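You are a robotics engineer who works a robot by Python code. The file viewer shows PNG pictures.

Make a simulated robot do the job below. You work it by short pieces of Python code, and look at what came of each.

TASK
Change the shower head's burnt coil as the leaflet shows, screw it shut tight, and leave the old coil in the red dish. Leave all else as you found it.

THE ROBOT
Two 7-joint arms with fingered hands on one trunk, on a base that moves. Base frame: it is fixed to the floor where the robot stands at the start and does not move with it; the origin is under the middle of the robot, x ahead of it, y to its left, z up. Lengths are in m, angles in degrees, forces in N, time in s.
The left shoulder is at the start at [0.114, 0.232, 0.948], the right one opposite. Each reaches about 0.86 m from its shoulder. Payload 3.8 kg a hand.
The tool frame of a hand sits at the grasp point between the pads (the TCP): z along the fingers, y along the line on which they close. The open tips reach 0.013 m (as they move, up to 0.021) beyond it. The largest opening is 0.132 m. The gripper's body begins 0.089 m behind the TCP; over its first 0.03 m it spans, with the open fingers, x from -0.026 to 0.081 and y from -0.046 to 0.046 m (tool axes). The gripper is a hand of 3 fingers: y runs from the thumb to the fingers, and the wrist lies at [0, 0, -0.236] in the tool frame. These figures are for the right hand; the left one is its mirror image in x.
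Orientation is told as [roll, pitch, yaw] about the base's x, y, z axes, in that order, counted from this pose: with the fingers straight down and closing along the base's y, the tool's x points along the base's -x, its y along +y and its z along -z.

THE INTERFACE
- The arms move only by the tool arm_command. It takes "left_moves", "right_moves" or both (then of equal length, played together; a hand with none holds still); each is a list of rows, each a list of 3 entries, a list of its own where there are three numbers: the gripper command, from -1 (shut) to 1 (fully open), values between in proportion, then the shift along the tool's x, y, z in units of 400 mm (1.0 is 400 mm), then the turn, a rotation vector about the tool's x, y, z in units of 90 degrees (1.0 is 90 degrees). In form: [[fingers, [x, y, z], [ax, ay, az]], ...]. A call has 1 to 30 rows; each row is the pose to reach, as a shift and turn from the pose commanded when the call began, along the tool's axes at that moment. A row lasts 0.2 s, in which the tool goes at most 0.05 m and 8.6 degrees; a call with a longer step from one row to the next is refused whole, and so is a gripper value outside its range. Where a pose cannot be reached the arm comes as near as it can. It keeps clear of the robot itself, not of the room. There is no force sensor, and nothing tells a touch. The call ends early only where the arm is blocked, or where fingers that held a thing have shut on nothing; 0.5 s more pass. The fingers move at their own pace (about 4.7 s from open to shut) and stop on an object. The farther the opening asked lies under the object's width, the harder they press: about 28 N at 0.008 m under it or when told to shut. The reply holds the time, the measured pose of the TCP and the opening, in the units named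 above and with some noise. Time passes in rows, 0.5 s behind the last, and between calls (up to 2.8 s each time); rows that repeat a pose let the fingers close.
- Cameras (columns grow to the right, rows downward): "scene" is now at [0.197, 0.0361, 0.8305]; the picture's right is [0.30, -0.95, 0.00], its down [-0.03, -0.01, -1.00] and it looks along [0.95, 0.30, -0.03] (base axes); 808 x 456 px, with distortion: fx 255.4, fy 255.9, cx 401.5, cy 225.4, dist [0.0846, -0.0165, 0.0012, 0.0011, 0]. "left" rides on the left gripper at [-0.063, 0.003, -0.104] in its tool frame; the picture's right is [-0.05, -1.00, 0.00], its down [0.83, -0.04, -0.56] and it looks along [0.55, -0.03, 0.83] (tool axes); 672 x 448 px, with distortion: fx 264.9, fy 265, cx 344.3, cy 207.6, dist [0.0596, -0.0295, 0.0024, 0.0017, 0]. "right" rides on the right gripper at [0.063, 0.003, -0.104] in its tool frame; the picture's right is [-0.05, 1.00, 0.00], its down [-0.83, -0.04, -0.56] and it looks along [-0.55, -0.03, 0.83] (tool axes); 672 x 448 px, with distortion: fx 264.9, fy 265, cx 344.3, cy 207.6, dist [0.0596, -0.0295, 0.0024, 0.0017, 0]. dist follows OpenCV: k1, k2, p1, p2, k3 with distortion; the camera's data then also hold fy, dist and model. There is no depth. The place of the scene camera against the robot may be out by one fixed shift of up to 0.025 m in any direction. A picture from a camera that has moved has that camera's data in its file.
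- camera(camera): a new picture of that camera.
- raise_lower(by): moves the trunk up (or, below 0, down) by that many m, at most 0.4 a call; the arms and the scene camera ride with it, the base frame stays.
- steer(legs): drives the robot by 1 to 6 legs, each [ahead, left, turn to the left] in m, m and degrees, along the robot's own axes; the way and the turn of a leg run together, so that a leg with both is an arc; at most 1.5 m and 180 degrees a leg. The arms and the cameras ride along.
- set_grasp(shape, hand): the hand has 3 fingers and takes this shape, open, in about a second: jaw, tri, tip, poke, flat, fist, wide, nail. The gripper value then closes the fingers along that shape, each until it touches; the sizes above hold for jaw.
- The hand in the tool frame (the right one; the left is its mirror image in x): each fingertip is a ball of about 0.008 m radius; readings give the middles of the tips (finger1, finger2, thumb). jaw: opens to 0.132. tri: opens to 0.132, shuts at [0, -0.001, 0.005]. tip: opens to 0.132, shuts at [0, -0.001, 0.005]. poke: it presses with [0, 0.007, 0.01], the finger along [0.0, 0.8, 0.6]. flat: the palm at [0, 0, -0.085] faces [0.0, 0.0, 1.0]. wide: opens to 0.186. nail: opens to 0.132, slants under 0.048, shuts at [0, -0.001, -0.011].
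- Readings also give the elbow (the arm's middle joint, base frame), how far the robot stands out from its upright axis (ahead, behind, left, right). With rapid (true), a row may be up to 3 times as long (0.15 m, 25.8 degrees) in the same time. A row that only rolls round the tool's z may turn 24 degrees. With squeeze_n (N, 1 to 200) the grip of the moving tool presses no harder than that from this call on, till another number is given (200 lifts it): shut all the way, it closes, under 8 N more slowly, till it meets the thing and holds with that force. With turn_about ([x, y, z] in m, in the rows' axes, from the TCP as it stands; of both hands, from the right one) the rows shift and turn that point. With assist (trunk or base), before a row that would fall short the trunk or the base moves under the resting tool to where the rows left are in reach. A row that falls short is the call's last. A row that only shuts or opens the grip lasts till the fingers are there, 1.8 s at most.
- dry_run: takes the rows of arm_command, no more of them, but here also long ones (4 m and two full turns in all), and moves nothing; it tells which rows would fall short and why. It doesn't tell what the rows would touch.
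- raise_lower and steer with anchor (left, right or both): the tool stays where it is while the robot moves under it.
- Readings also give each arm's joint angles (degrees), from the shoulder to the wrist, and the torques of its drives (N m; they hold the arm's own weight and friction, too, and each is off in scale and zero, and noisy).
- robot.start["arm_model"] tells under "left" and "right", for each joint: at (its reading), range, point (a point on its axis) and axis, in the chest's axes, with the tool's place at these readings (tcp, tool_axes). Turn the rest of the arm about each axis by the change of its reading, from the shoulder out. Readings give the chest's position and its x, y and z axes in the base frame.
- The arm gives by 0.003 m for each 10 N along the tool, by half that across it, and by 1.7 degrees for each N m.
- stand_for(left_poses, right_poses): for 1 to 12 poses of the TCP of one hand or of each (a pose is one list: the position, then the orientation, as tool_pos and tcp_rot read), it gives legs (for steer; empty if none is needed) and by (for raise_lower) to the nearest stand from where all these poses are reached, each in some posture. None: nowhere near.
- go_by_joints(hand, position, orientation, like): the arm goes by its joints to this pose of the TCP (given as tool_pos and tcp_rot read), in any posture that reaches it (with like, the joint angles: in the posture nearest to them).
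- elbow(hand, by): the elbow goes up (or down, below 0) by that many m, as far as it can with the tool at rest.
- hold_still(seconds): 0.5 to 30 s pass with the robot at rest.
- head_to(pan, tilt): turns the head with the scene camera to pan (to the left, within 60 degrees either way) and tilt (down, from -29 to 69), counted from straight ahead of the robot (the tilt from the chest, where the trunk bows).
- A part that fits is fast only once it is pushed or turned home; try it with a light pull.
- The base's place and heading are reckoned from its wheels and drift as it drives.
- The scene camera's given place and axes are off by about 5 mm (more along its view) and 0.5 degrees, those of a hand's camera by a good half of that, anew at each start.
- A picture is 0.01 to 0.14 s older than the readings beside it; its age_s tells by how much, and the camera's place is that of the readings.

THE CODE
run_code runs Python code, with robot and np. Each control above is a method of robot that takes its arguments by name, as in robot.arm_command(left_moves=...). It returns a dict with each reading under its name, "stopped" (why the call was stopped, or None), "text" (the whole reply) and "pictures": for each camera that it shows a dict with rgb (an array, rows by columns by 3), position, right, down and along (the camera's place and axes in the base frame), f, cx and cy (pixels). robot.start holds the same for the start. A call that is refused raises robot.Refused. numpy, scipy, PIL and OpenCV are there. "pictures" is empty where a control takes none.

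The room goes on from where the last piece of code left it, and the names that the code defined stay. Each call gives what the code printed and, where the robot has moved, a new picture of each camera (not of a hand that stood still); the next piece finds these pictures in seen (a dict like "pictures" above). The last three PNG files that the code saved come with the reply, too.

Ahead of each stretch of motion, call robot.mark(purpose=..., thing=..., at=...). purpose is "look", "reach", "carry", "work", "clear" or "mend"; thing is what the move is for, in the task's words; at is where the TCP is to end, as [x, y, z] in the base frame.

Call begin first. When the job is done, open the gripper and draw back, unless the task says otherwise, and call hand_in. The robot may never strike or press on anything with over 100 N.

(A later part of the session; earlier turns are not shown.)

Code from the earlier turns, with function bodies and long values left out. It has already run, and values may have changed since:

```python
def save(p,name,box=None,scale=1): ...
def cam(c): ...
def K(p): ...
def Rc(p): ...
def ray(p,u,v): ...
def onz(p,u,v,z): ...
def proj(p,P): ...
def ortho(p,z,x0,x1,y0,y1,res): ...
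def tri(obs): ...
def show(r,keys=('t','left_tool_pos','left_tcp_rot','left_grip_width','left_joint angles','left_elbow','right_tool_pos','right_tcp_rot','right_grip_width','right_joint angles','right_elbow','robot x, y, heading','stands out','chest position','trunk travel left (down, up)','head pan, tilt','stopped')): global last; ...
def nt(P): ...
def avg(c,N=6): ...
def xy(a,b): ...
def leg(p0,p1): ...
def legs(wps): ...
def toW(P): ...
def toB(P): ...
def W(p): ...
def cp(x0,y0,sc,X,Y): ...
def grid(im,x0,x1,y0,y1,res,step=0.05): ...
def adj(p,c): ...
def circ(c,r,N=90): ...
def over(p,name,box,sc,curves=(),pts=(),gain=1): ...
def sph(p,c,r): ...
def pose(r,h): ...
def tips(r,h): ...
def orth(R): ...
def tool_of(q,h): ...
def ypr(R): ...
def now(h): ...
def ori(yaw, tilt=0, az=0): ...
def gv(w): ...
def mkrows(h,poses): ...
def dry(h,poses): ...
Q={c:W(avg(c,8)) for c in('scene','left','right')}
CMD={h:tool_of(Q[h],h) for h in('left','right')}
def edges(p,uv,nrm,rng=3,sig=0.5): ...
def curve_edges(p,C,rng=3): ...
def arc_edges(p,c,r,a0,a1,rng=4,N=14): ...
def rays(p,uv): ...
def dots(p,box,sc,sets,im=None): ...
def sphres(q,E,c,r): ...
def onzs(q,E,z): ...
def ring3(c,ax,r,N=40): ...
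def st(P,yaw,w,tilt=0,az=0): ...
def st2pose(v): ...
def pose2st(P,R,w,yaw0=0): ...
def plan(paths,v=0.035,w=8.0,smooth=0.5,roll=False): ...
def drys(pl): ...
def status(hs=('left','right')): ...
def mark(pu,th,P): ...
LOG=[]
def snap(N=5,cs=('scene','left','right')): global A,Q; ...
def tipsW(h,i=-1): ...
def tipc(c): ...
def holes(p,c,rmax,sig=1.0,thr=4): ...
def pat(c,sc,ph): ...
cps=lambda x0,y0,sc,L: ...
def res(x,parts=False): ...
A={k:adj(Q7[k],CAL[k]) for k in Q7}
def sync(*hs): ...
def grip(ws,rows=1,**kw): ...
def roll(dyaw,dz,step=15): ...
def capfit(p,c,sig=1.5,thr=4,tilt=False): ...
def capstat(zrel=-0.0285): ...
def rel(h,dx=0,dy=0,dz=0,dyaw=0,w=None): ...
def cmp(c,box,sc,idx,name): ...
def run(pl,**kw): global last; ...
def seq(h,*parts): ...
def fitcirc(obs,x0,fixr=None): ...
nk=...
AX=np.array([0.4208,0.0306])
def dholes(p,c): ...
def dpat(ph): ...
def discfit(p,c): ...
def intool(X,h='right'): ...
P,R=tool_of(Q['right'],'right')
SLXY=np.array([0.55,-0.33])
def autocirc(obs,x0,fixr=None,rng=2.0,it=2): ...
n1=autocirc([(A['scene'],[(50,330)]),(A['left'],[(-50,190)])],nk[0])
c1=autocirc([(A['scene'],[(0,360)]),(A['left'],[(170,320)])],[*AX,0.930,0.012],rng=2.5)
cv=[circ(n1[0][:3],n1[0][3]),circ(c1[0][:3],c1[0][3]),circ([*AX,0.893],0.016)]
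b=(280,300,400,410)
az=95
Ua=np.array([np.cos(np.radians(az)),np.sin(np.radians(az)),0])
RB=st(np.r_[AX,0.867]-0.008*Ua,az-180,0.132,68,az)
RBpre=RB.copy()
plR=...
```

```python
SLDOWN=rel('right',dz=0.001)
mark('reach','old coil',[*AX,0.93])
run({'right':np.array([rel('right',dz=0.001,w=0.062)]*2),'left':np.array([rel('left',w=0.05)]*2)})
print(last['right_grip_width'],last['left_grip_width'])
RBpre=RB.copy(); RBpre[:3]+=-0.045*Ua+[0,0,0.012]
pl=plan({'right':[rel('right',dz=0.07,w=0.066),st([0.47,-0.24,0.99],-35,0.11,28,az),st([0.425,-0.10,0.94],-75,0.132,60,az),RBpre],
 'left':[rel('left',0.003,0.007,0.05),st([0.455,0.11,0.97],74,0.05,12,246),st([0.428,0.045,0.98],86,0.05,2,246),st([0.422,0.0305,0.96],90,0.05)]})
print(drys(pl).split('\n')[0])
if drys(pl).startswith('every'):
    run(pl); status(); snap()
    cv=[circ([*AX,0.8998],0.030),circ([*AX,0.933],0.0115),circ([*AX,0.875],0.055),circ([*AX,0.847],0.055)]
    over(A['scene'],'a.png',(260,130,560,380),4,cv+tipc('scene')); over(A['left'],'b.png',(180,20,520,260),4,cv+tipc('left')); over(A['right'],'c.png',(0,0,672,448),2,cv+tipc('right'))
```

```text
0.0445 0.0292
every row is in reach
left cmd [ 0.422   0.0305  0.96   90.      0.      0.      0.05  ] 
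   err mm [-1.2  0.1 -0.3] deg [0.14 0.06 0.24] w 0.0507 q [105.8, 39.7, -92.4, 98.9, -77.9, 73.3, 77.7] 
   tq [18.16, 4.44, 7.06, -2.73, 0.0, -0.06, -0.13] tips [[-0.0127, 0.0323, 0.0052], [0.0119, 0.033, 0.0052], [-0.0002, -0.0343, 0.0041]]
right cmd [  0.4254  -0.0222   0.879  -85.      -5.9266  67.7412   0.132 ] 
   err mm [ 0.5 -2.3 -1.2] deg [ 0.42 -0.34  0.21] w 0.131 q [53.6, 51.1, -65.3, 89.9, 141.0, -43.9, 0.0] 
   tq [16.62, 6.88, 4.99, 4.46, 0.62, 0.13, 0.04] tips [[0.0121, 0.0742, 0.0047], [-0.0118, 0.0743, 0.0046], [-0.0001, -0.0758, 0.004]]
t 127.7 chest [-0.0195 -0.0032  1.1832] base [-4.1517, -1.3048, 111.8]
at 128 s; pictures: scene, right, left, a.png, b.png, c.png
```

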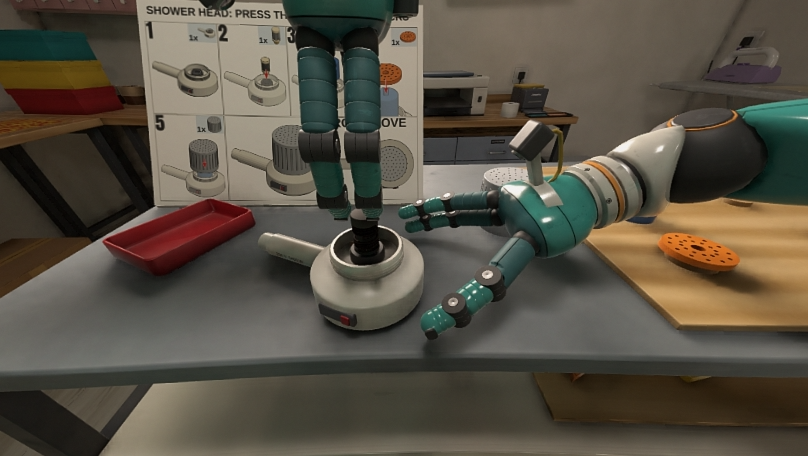

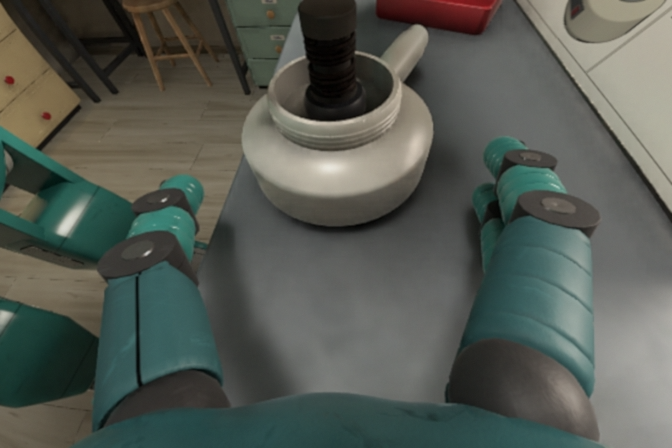

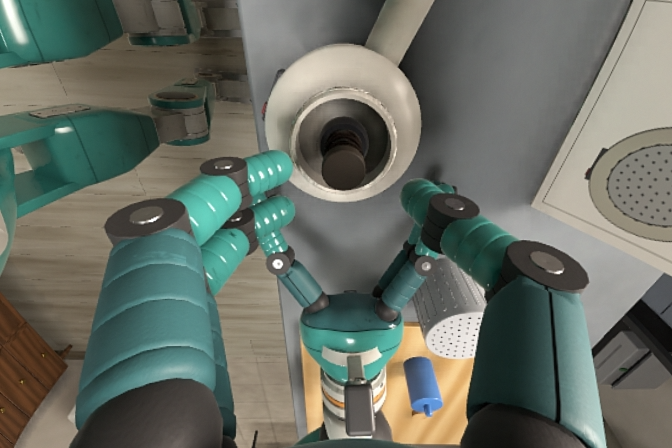

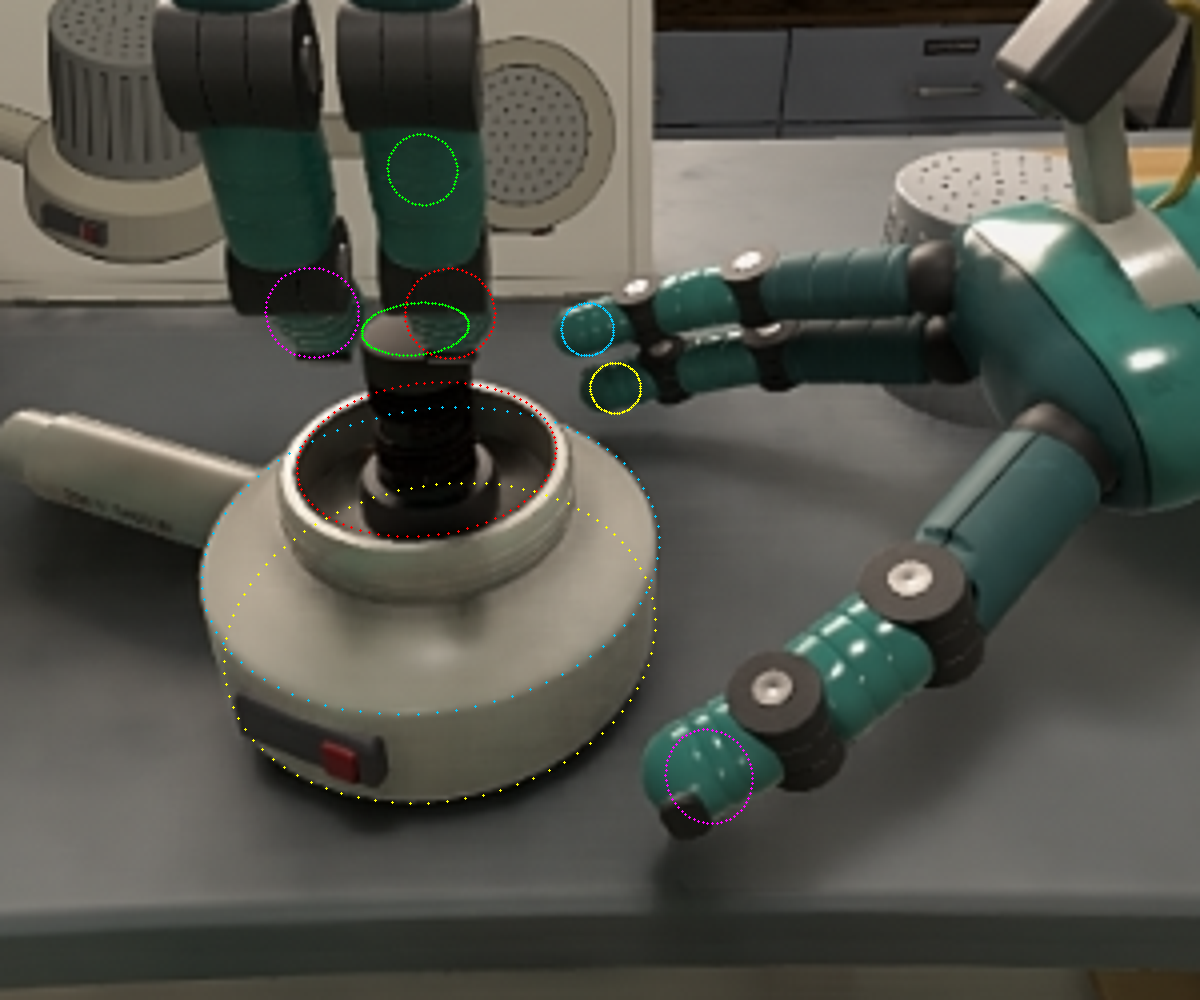

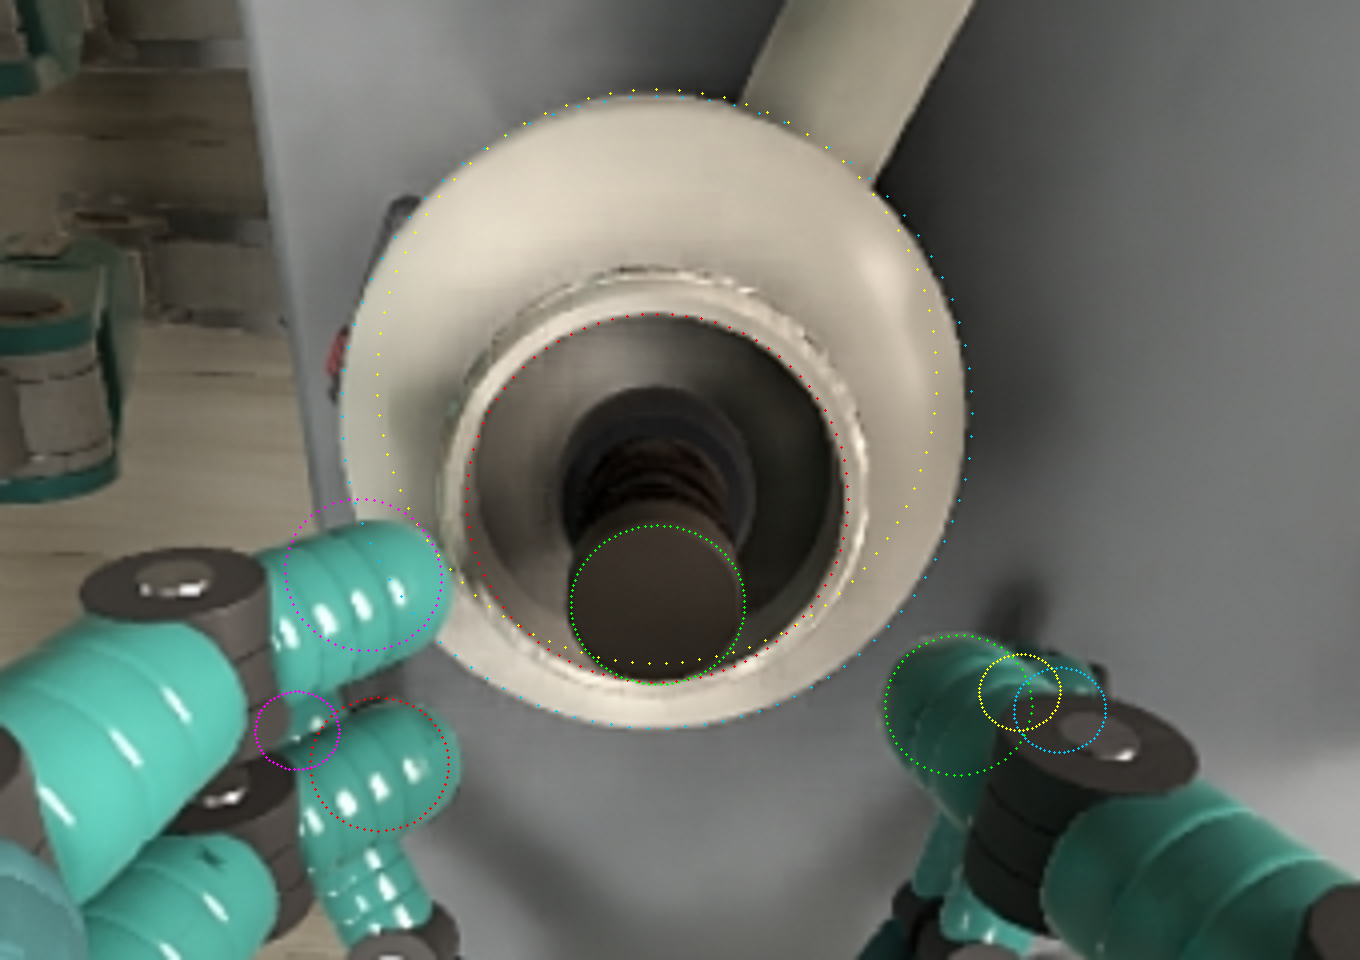

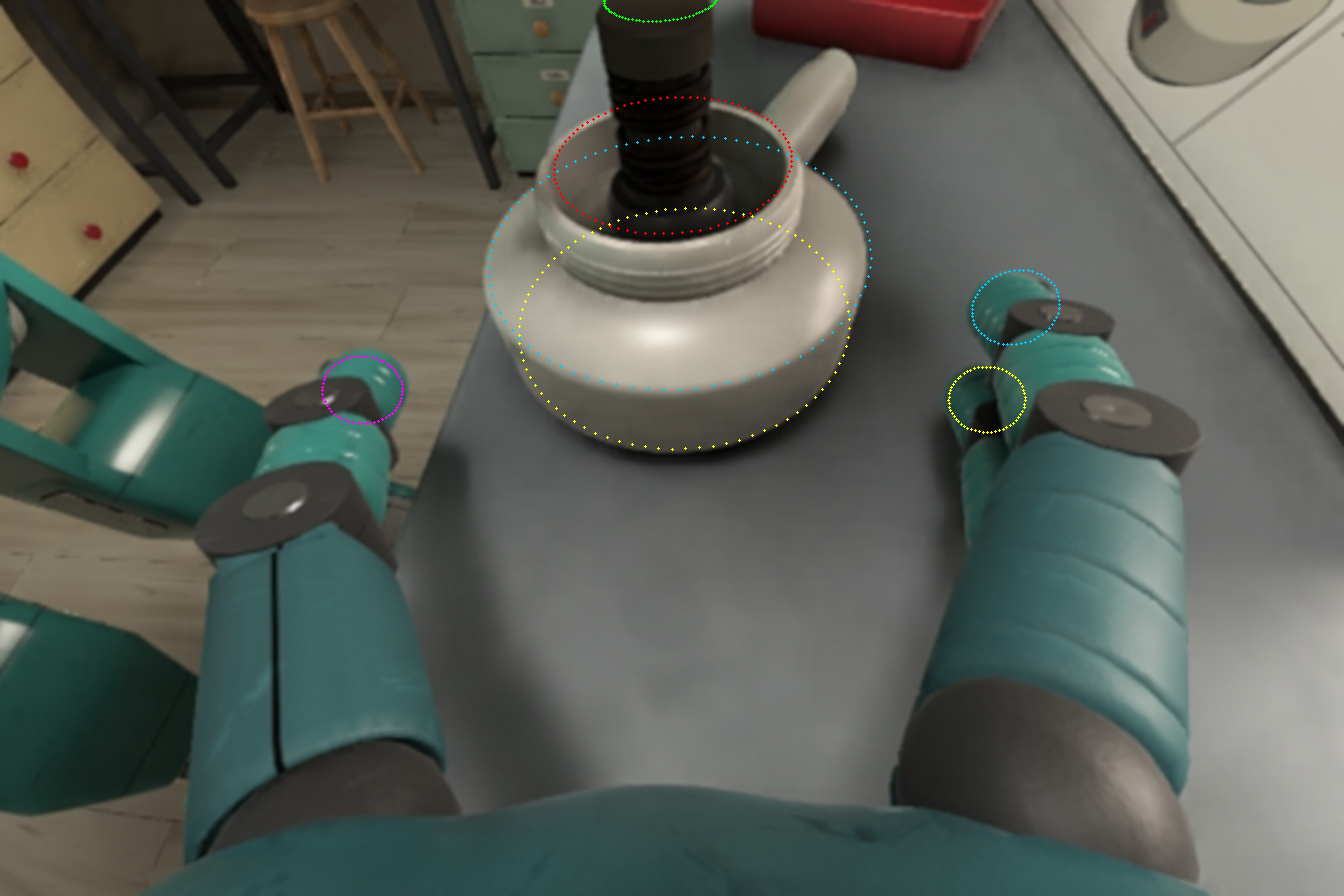

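```python
RB[0]-=0.001; RB[2]=0.8665
LC=st([0.4232,0.0305,0.929],90,0.045)
pl=plan({'right':[RB],'left':[LC]},v=0.014); print(drys(pl).split('\n')[0])
run(pl); grip({'right':0},2,squeeze_n=200); status(); snap()
over(A['scene'],'a.png',(260,130,560,380),4,cv+tipc('scene')); over(A['left'],'b.png',(180,20,520,280),4,cv+tipc('left')); over(A['right'],'c.png',(100,0,600,330),3,cv+tipc('right'));
```

```text
every row is in reach
left cmd [ 0.4232  0.0305  0.929  90.      0.      0.      0.045 ] 
   err mm [-0.4 -0.3  0.6] deg [0.13 0.14 0.17] w 0.046 q [103.2, 38.3, -94.0, 98.2, -80.8, 71.0, 78.2] 
   tq [18.42, 4.41, 6.76, -2.62, 0.0, -0.1, -0.11] tips [[-0.0116, 0.0302, 0.0052], [0.0111, 0.0304, 0.0052], [-0.0003, -0.0313, 0.0035]]
right cmd [  0.4205   0.0226   0.8665 -85.      -5.9266  67.7412   0.    ] 
   err mm [ 0.8 -0.3 -0.3] deg [ 0.43 -0.23  0.14] w 0.1015 q [55.0, 45.4, -67.5, 89.0, 137.4, -39.2, 3.0] 
   tq [16.67, 5.6, 5.37, 4.4, 0.65, 0.11, 0.0] tips [[0.0116, 0.0597, 0.0063], [-0.0119, 0.0599, 0.0058], [-0.0006, -0.0598, 0.0047]]
t 131.3 chest [-0.0193 -0.0032  1.1832] base [-4.1518, -1.3048, 111.8]
at 131 s; pictures: scene, right, left, a.png, b.png, c.png
```

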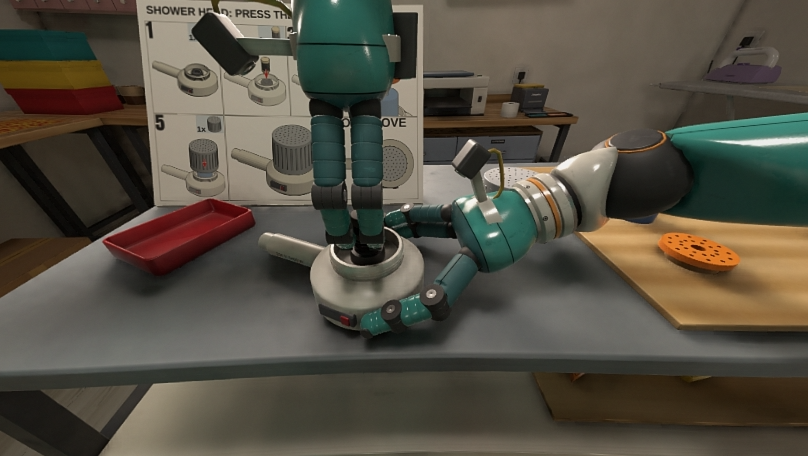

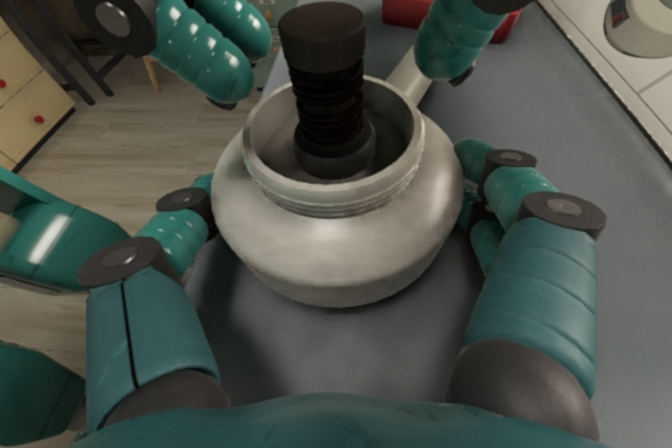

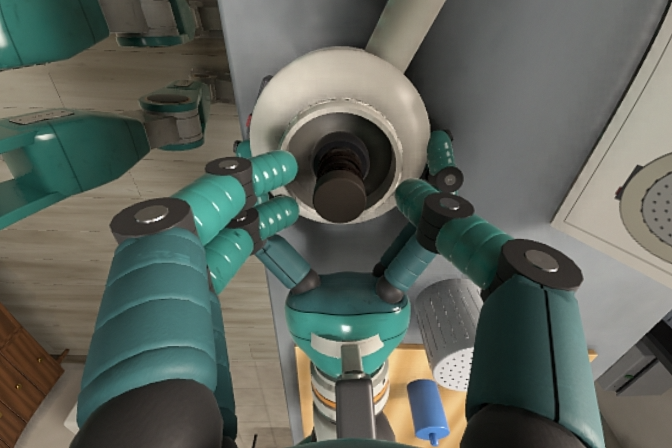

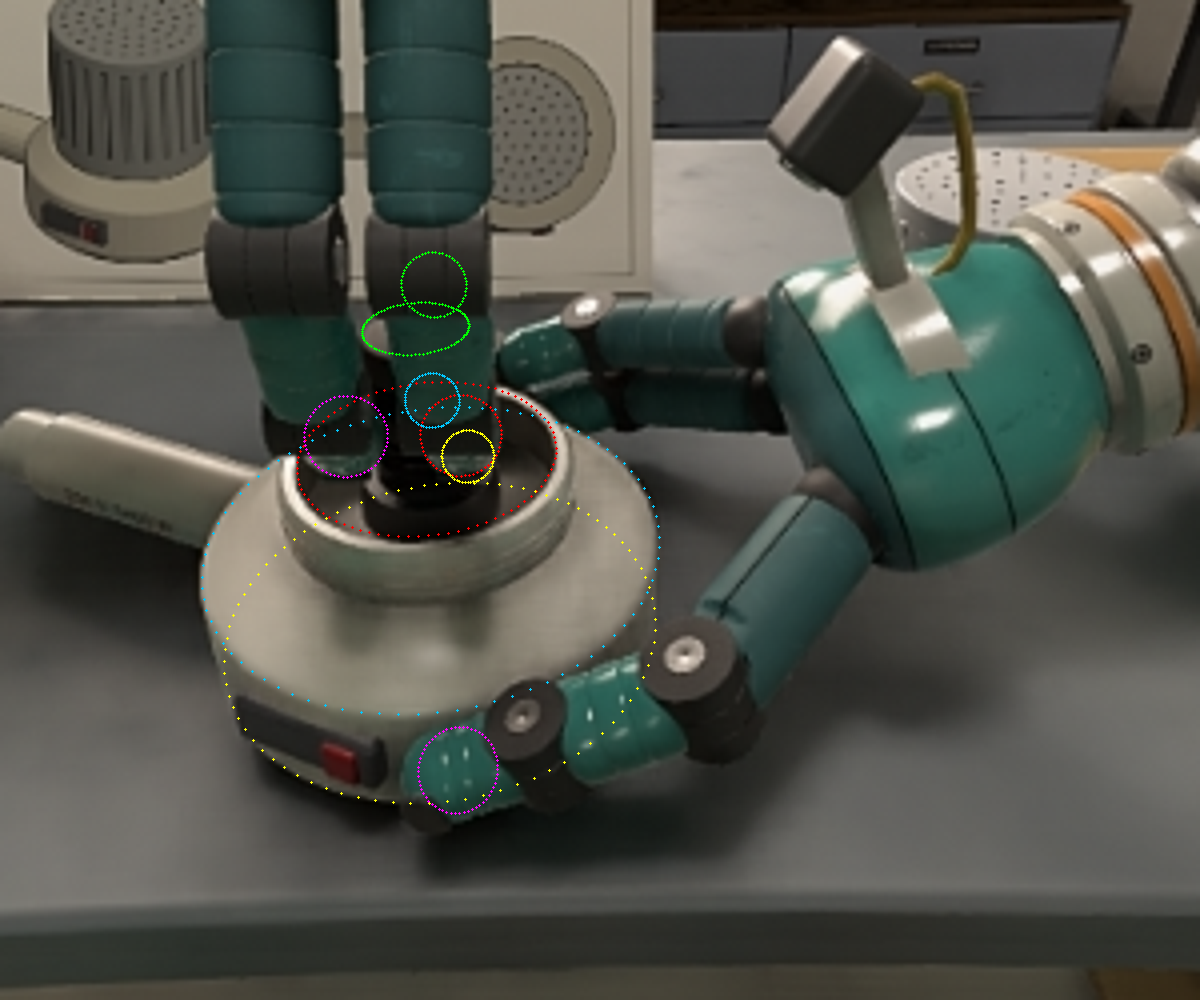

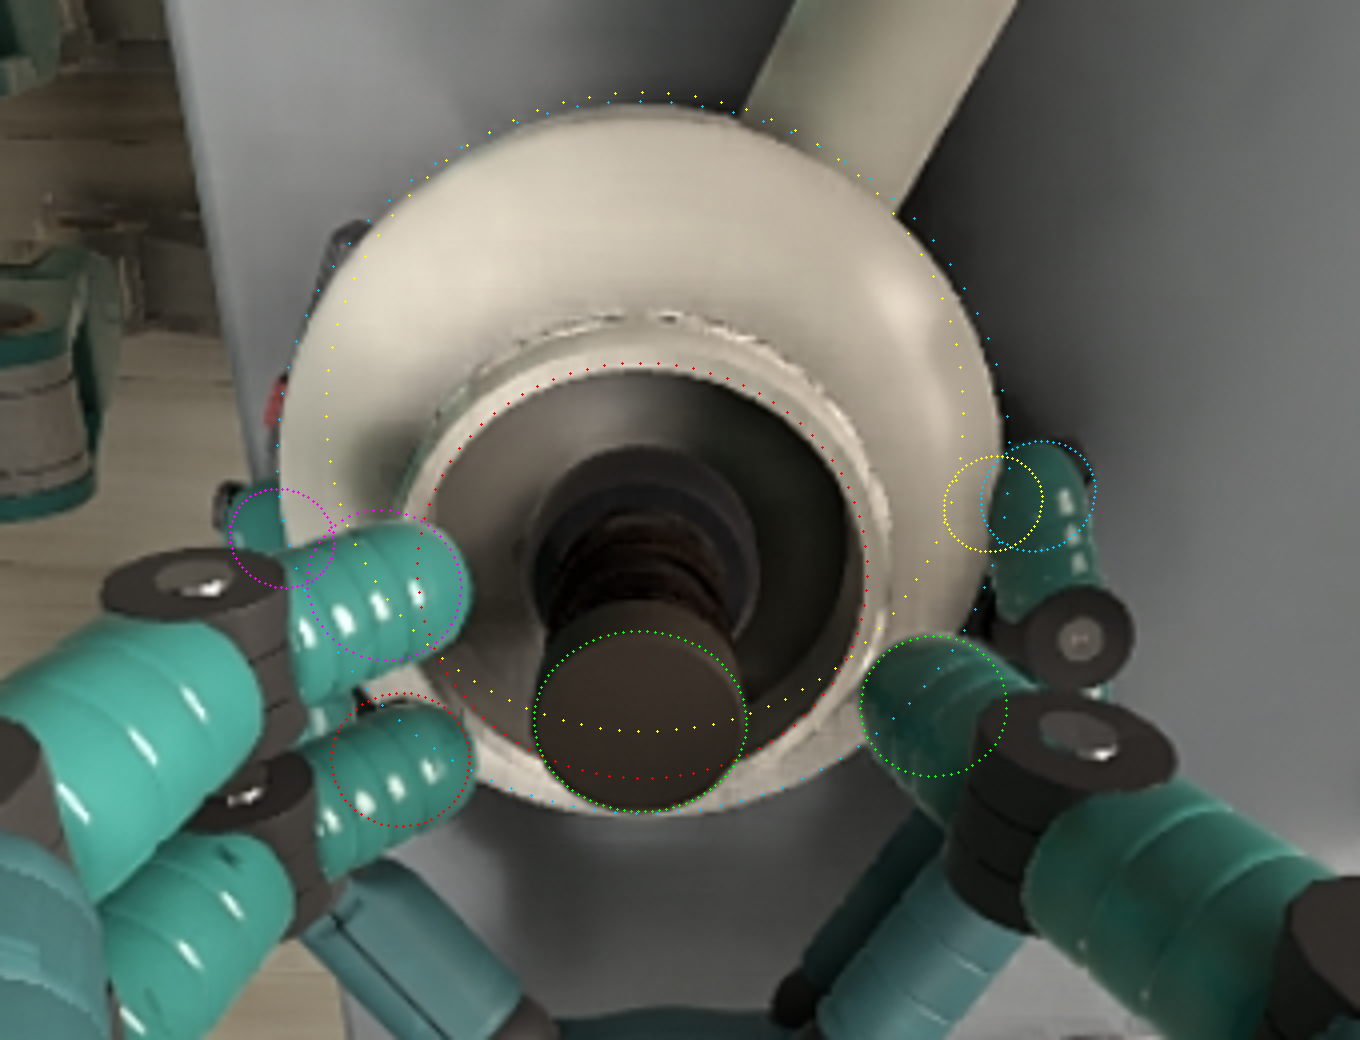

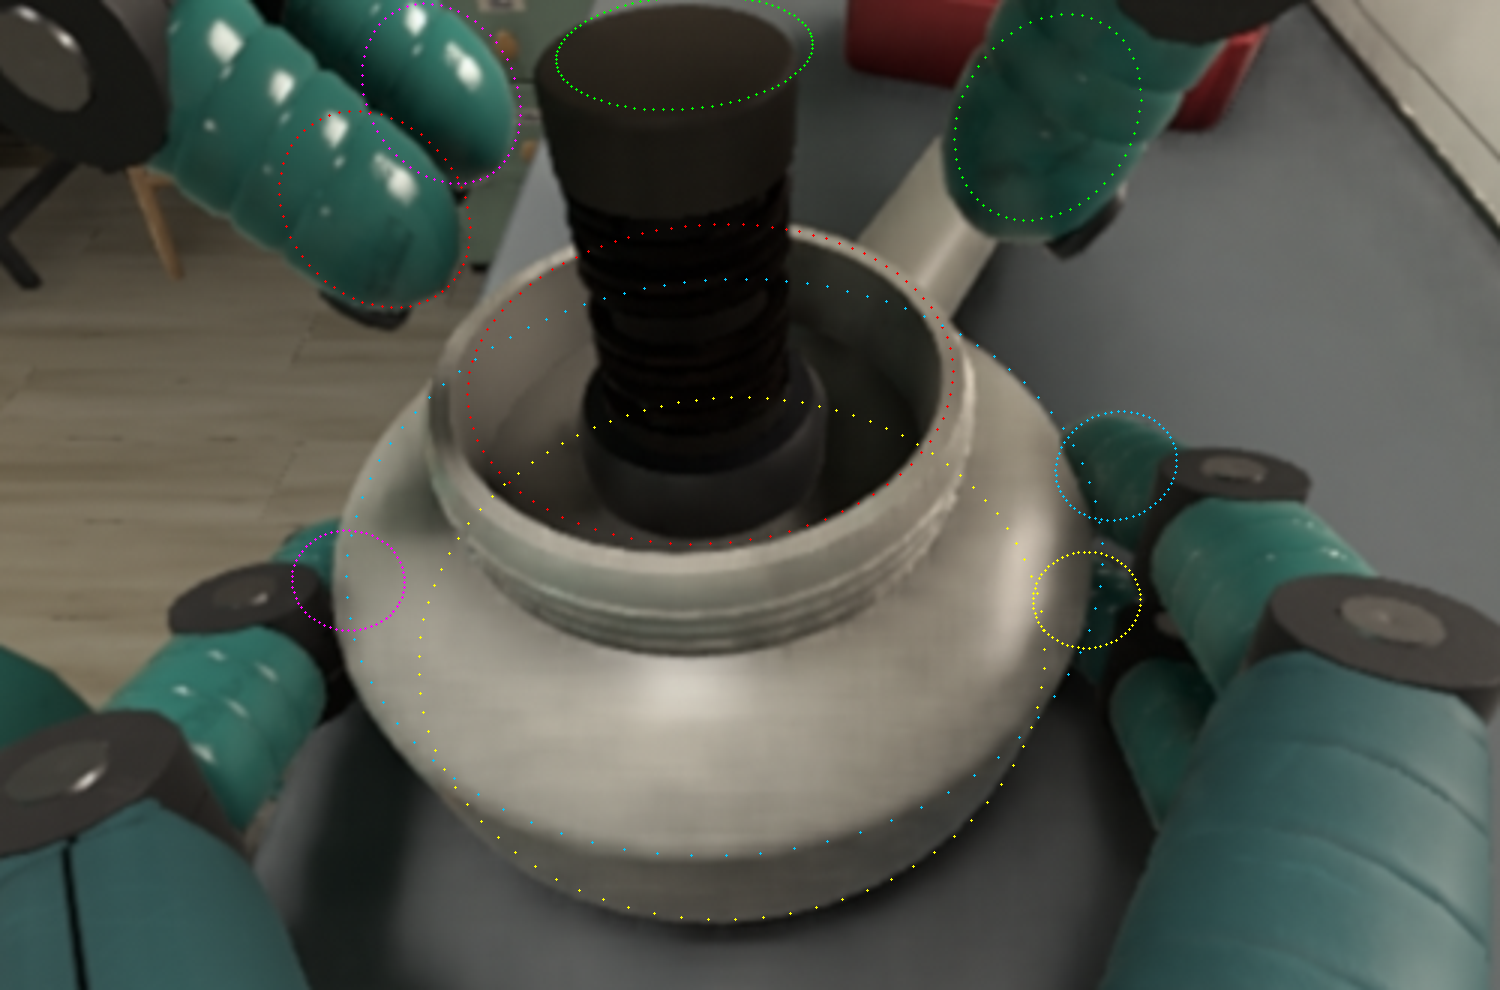

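```python
grip({'left':0},2); status(('left',)); snap()
mark('work','old coil',rel('left',dz=0.02))
run({'left':np.array([rel('left',dz=z) for z in(.001,.003,.005,.0075,.010,.013,.016,.02)]),'right':np.array([rel('right',dz=-0.001)]*8)}); status(); snap()
cmp('right',(190,0,480,320),2.7,(-2,-1),'a.png'); cmp('left',(240,40,440,260),4,(-2,-1),'b.png')
```

```text
left cmd [ 0.4232  0.0305  0.929  90.      0.      0.      0.    ] 
   err mm [-0.5 -0.3  0.1] deg [0.12 0.1  0.18] w 0.0175 q [103.2, 38.2, -94.0, 98.2, -80.8, 71.0, 78.2] 
   tq [18.94, 4.39, 7.37, -3.13, -0.13, 0.08, -0.19] tips [[-0.0121, 0.0162, 0.0054], [0.0118, 0.0165, 0.0037], [-0.0009, -0.0153, 0.0024]]
t 133.5 chest [-0.0192 -0.0032  1.1832] base [-4.1518, -1.3048, 111.8]
left cmd [ 0.4232  0.0305  0.949  90.      0.      0.      0.    ] 
   err mm [-0.6 -1.1 -0.6] deg [0.2  0.2  0.29] w 0.0166 q [104.7, 39.2, -92.8, 98.6, -79.1, 72.6, 77.8] 
   tq [18.77, 4.81, 7.11, -2.66, 0.1, 0.03, -0.22] tips [[-0.0111, 0.0148, 0.0046], [0.0122, 0.0151, 0.004], [-0.0009, -0.0153, 0.0024]]
right cmd [  0.4205   0.0226   0.8655 -85.      -5.9266  67.7412   0.    ] 
   err mm [ 1.3 -0.2  0.6] deg [ 0.46 -0.3   0.23] w 0.1012 q [54.9, 45.2, -67.4, 88.7, 137.5, -39.4, 2.9] 
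   tq [15.22, 5.77, 3.91, 3.63, 0.1, -0.07, 0.08] tips [[0.0116, 0.0597, 0.0063], [-0.0119, 0.0599, 0.0058], [-0.0006, -0.0598, 0.0047]]
t 135.5 chest [-0.0195 -0.0032  1.1832] base [-4.1518, -1.3048, 111.8]
at 135 s; pictures: scene, left, a.png, b.png
```

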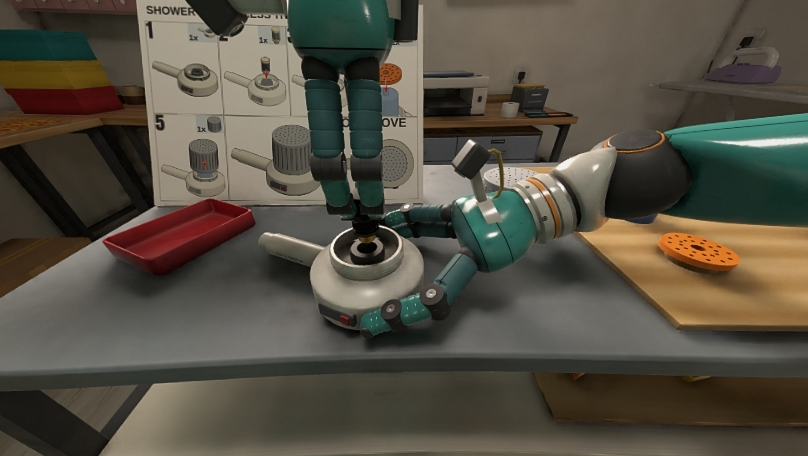

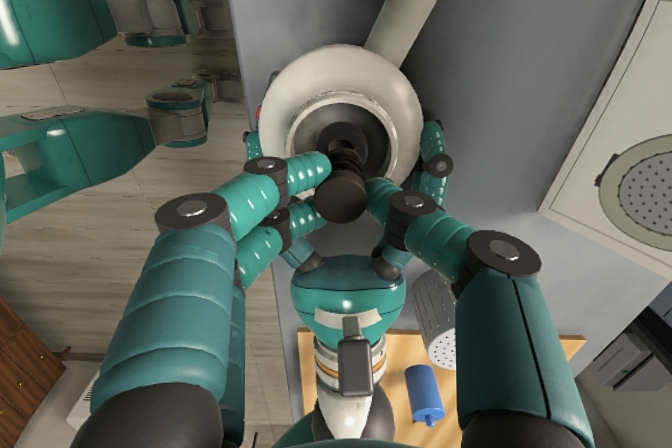

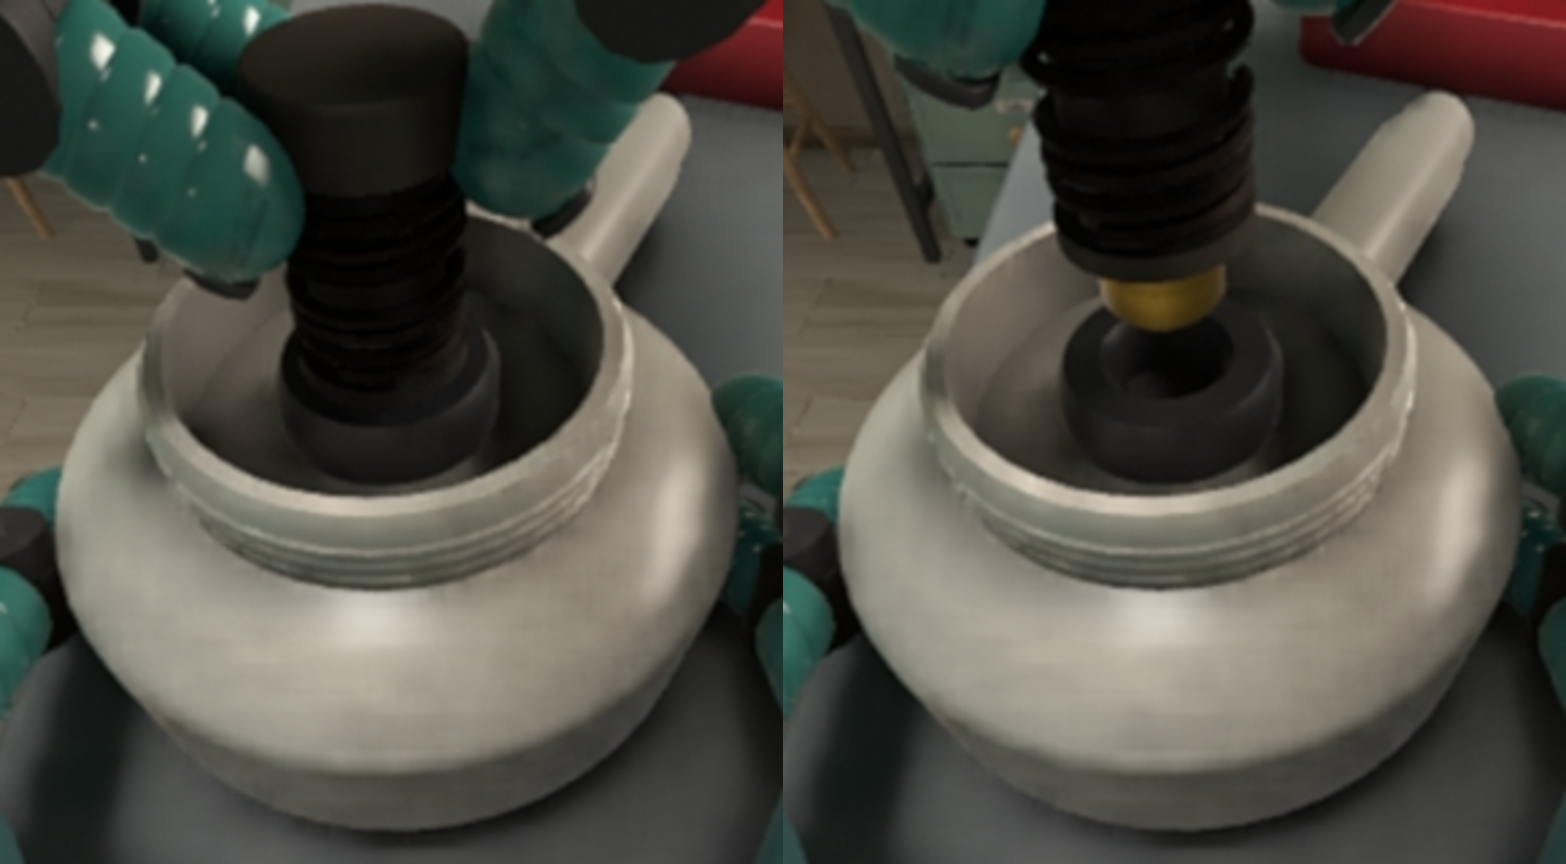

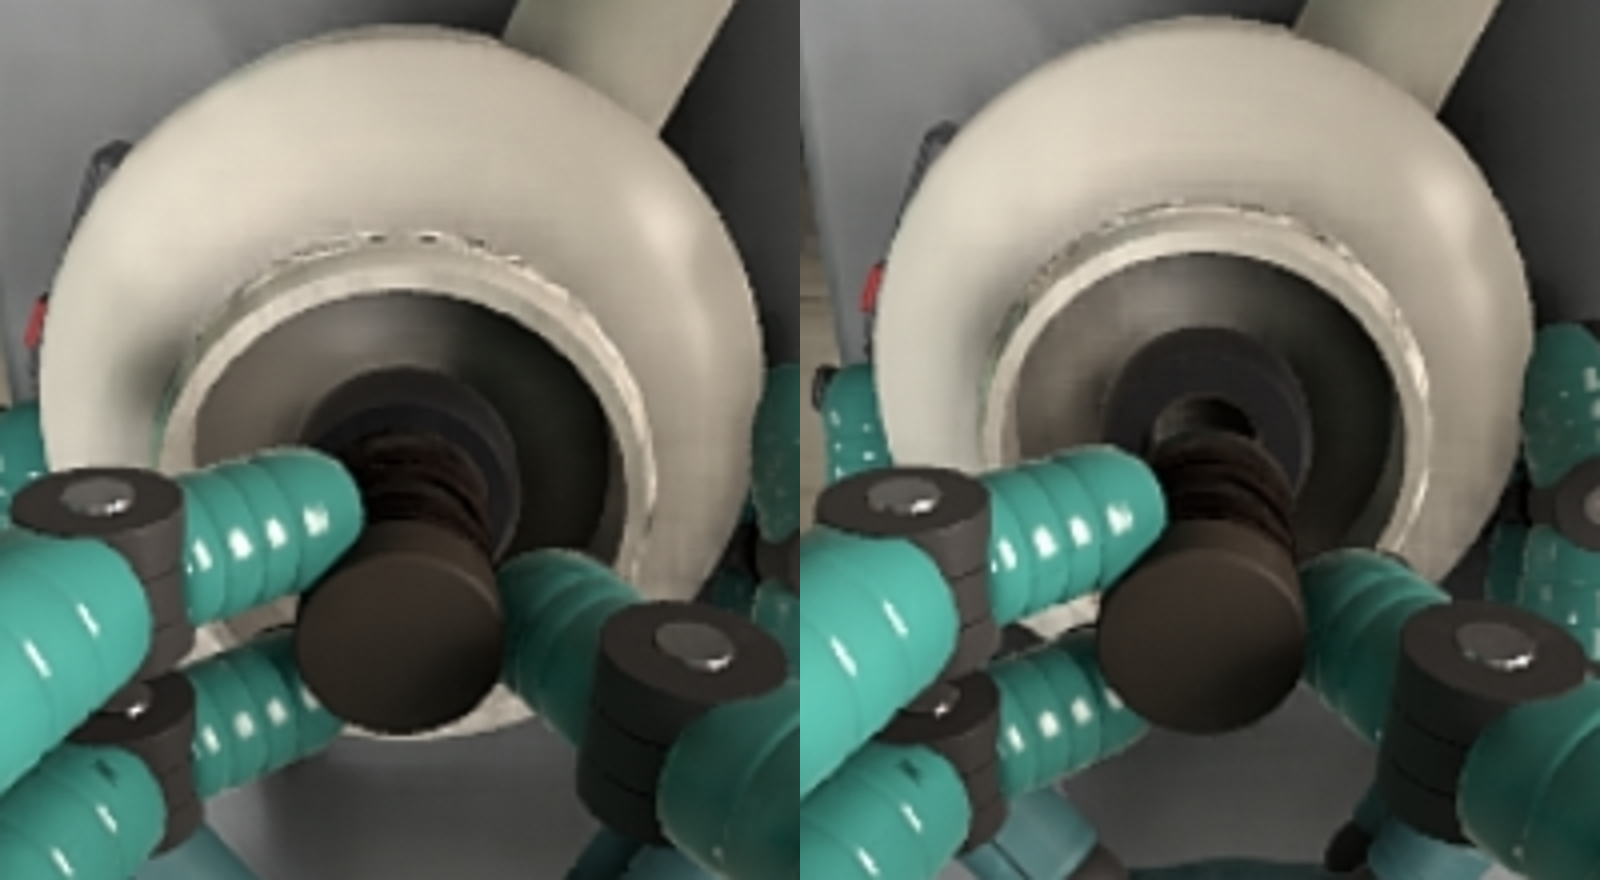

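```python
IOUT=len(LOG)-1
DC=np.array([onz(A['scene'],*q,0.861) for q in[(102,241),(209,198.5),(251,209),(148,260.5)]]); print(DC); DISH=DC.mean(0); print(DISH)
mark('carry','old coil',[*DISH[:2],0.887])
grip({'right':0.132}); print(last['right_grip_width'])
NC=np.array([0.494,-0.495,0.894])
pl=plan({'right':[RBpre+[0,-0.01,0.008,0,0,0,0],st([0.425,-0.11,0.945],-75,0.12,60,az),st([0.46,-0.31,0.99],-35,0.08,27,az),st([*NC[:2],0.94],0,0.05)],
'left':[rel('left',dz=0.025),st([0.44,0.08,0.98],85,0),st([*DISH[:2]-[0.005,0.015],0.96],70,0),st([*DISH[:2],0.90],66,0)]})
print(drys(pl).split('\n')[0])
if drys(pl).startswith('every') and last['right_grip_width']>0.125:
    run(pl); status(); snap()
    save(Q['scene'],'a.png',(80,130,300,290),5); over(A['right'],'b.png',(180,60,520,280),4,[circ(NC,0.012),circ(NC-[0,0,0.048],0.008)]+tipc('right'))
```

```text
[[0.4852 0.3422 0.861 ]
 [0.593  0.2919 0.861 ]
 [0.5586 0.2143 0.861 ]
 [0.4482 0.2644 0.861 ]]
[0.5212 0.2782 0.861 ]
0.1322
every row is in reach
left cmd [ 0.5212  0.2782  0.9    66.      0.      0.      0.    ] 
   err mm [ 0.3  0.4 -0.3] deg [ 0.04  0.46 -0.03] w 0.0166 q [90.4, 61.8, -92.7, 84.0, -80.7, 71.0, 14.6] 
   tq [17.76, 4.33, 6.6, -2.94, 0.02, -0.15, -0.18] tips [[-0.0111, 0.0148, 0.0046], [0.0122, 0.0151, 0.004], [-0.0009, -0.0153, 0.0024]]
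right cmd [ 0.494 -0.495  0.94   0.     0.     0.     0.05 ] 
   err mm [ 1.3 -0.9 -0.3] deg [ 0.1  -0.32 -0.18] w 0.0478 q [71.4, 78.8, -67.1, 71.8, 95.5, -83.9, -81.3] 
   tq [15.31, 8.46, 4.73, 0.14, -0.16, 0.01, 0.07] tips [[0.0127, 0.0317, 0.0051], [-0.0118, 0.0312, 0.005], [-0.0002, -0.0321, 0.0046]]
t 140.9 chest [-0.0175 -0.0005  1.1836] base [-4.1518, -1.3048, 111.8]
at 141 s; pictures: scene, right, left, a.png, b.png
```

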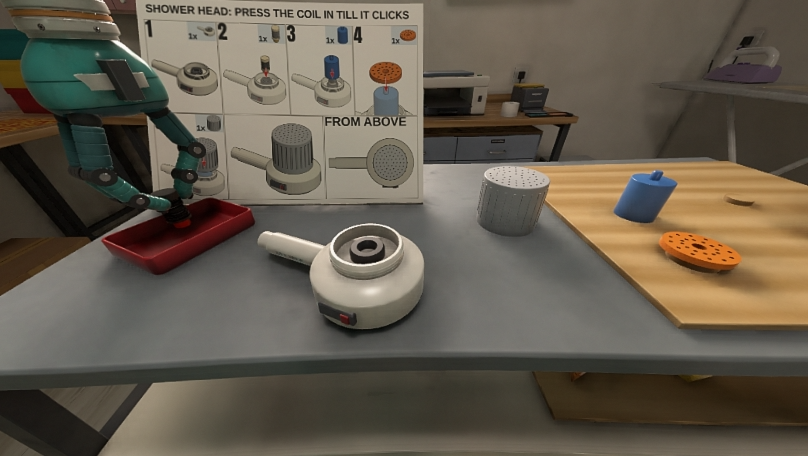

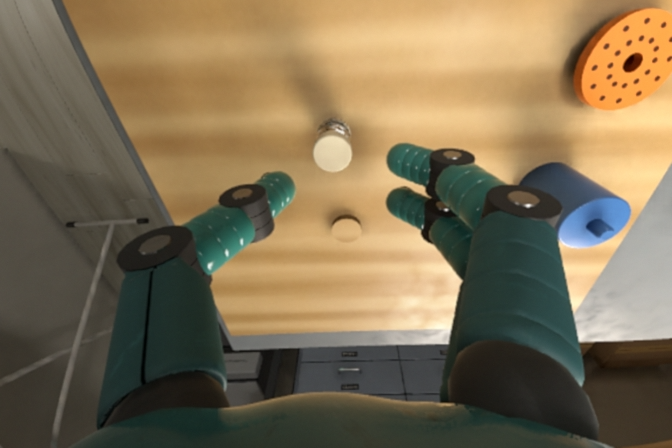

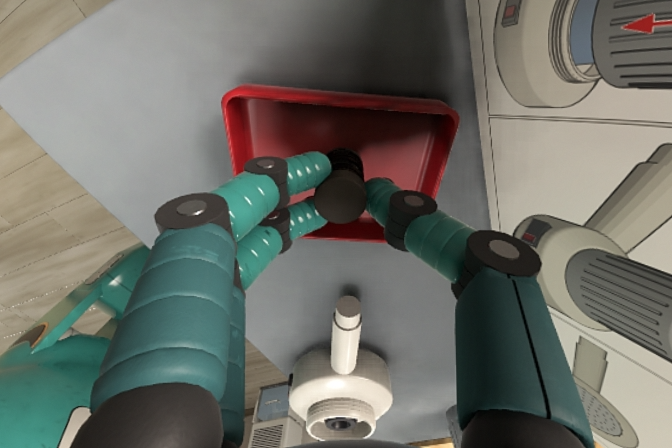

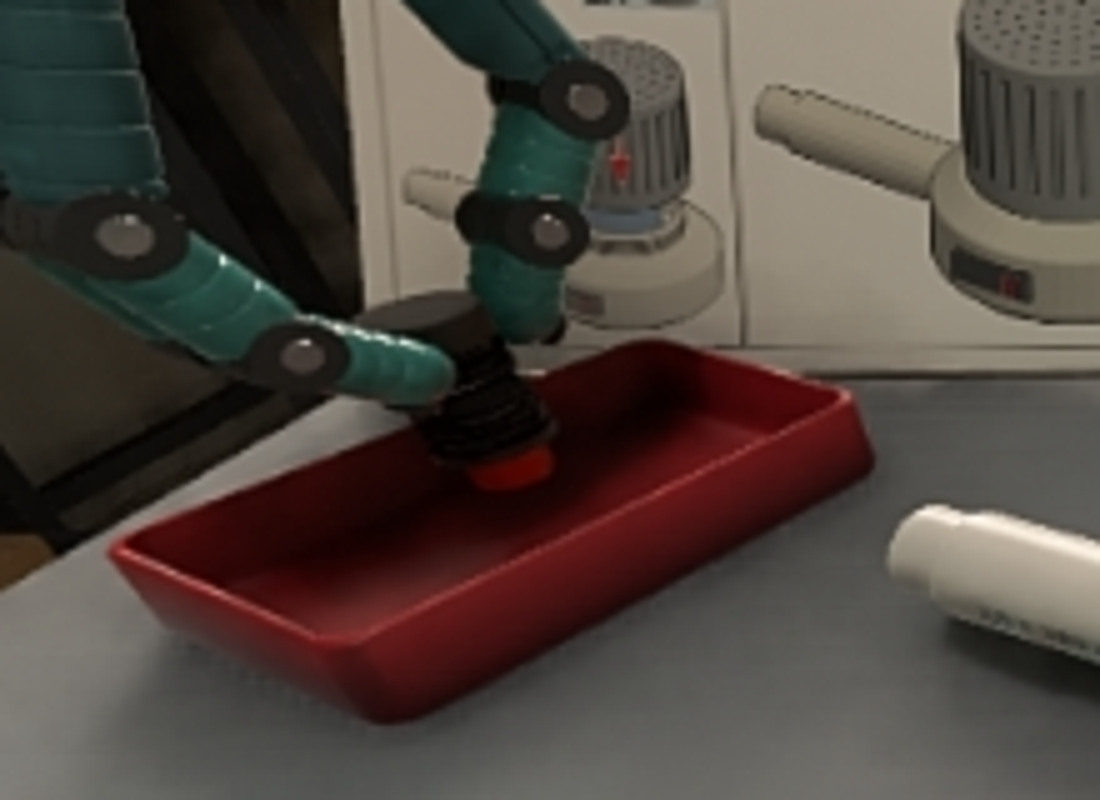

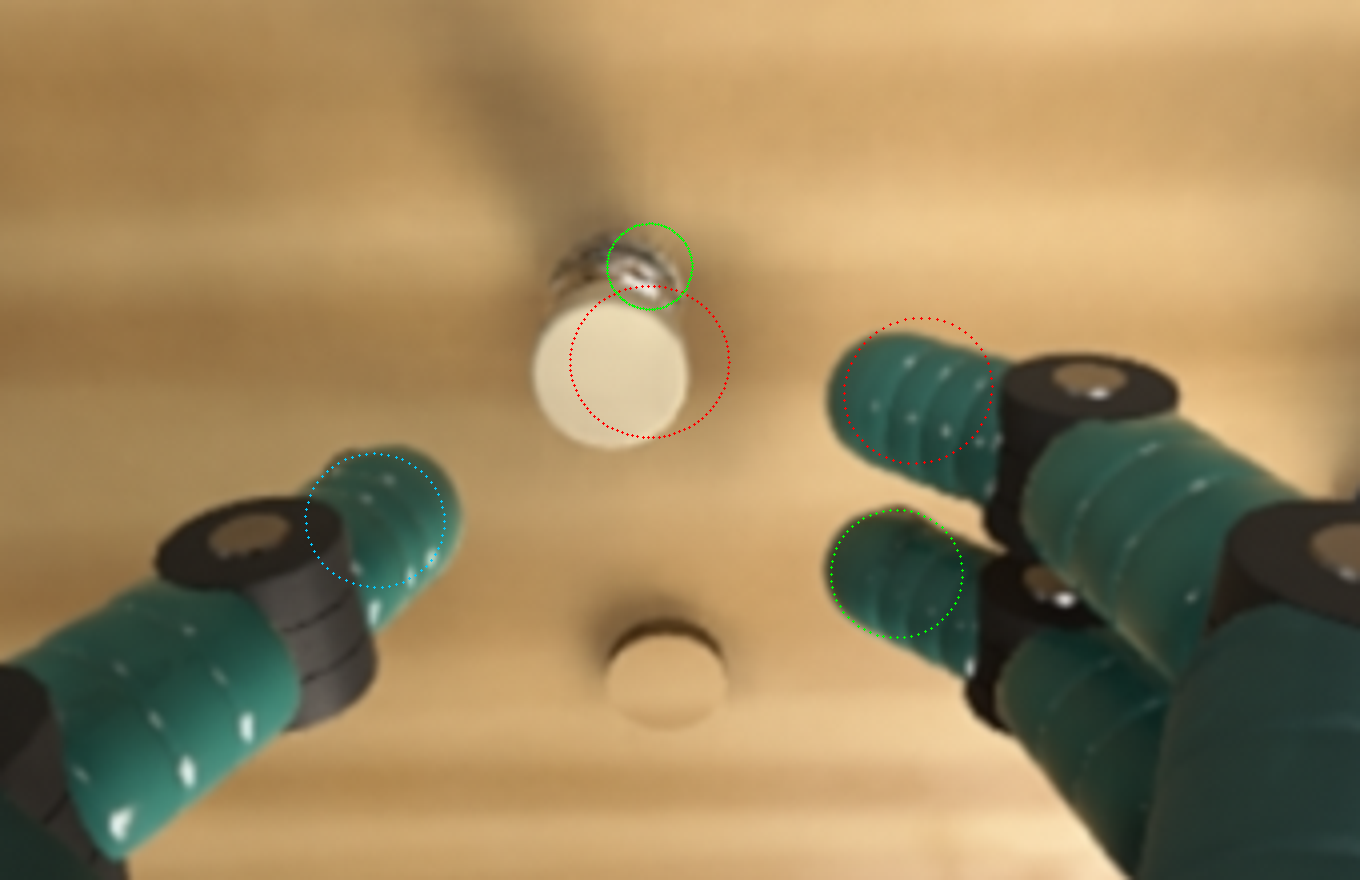

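```python
IN1=len(LOG)-1; AN1=A
try: print('disc',discfit(A['right'],onz(A['right'],633,62,0.8645)))
except Exception as e: print(e)
X=onz(A['right'],332.3,153,0.894)
f=autocirc([(A['right'],[(-130,130)])],[*X,0.0117],0.0117); print(X,f[:2],intool(f[0][:3])); E1=f[2][0]
d=CMD['right'][1]@(intool(X)-[0,0.0015,0.018]); print(d)
pl=plan({'right':[rel('right',*d,w=0.05)],'left':[rel('left',dz=-0.013)]},v=0.01)
run(pl); status(); snap()
X2=onz(A['right'],*proj(A['right'],X)[0],0.894)
f2=autocirc([(A['right'],[(-130,130)])],[*X2,0.0117],0.0117,rng=4); print(f2[:2],intool(f2[0][:3]))
g=fitcirc([(AN1['right'],E1),(A['right'],f2[2][0])],f2[0]); print(g,intool(g[0][:3]))
cmp('scene',(120,160,240,270),6,(-2,-1),'a.png'); over(A['right'],'b.png',(240,90,460,250),6,[circ(f2[0][:3],0.0117)]); cmp('left',(290,120,400,240),6,(-2,-1),'c.png')
```

```text
disc (array([ 0.4593, -0.3218,  0.8665]), array([ 5.13,  0.42, -0.3 ]), 22, 0.06)
[ 0.4951 -0.5009  0.894 ] (array([ 0.4957, -0.501 ,  0.8941,  0.0117]), 0.15) [-0.0007 -0.005   0.0455]
[ 0.     -0.0064 -0.0277]
left cmd [ 0.5212  0.2782  0.887  66.      0.      0.      0.    ] 
   err mm [-0.2 -0.3  1.8] deg [ 0.03  0.32 -0.06] w 0.0166 q [89.3, 61.0, -92.9, 83.4, -81.3, 69.9, 14.8] 
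   tq [18.32, 5.3, 6.6, -2.33, -0.01, -0.03, -0.12] tips [[-0.0111, 0.0148, 0.0046], [0.0122, 0.0151, 0.004], [-0.0009, -0.0153, 0.0024]]
right cmd [ 0.494  -0.5014  0.9123  0.      0.      0.      0.05  ] 
   err mm [0.5 0.2 0.6] deg [ 0.06 -0.27 -0.18] w 0.0501 q [68.7, 77.4, -67.3, 70.0, 94.9, -81.1, -82.5] 
   tq [15.45, 9.08, 4.81, -0.13, -0.08, 0.04, 0.04] tips [[0.0122, 0.0324, 0.005], [-0.0118, 0.0312, 0.005], [-0.0003, -0.0343, 0.0041]]
t 142.3 chest [-0.0175 -0.0006  1.1836] base [-4.1518, -1.3048, 111.8]
(array([ 0.4955, -0.5005,  0.8937,  0.0117]), 0.4) [-0.0011  0.0007  0.0192]
(array([ 0.4961, -0.5008,  0.8928,  0.0118]), 0.55) [-0.0017  0.0004  0.0201]
at 142 s; pictures: scene, right, left, a.png, b.png, c.png
```

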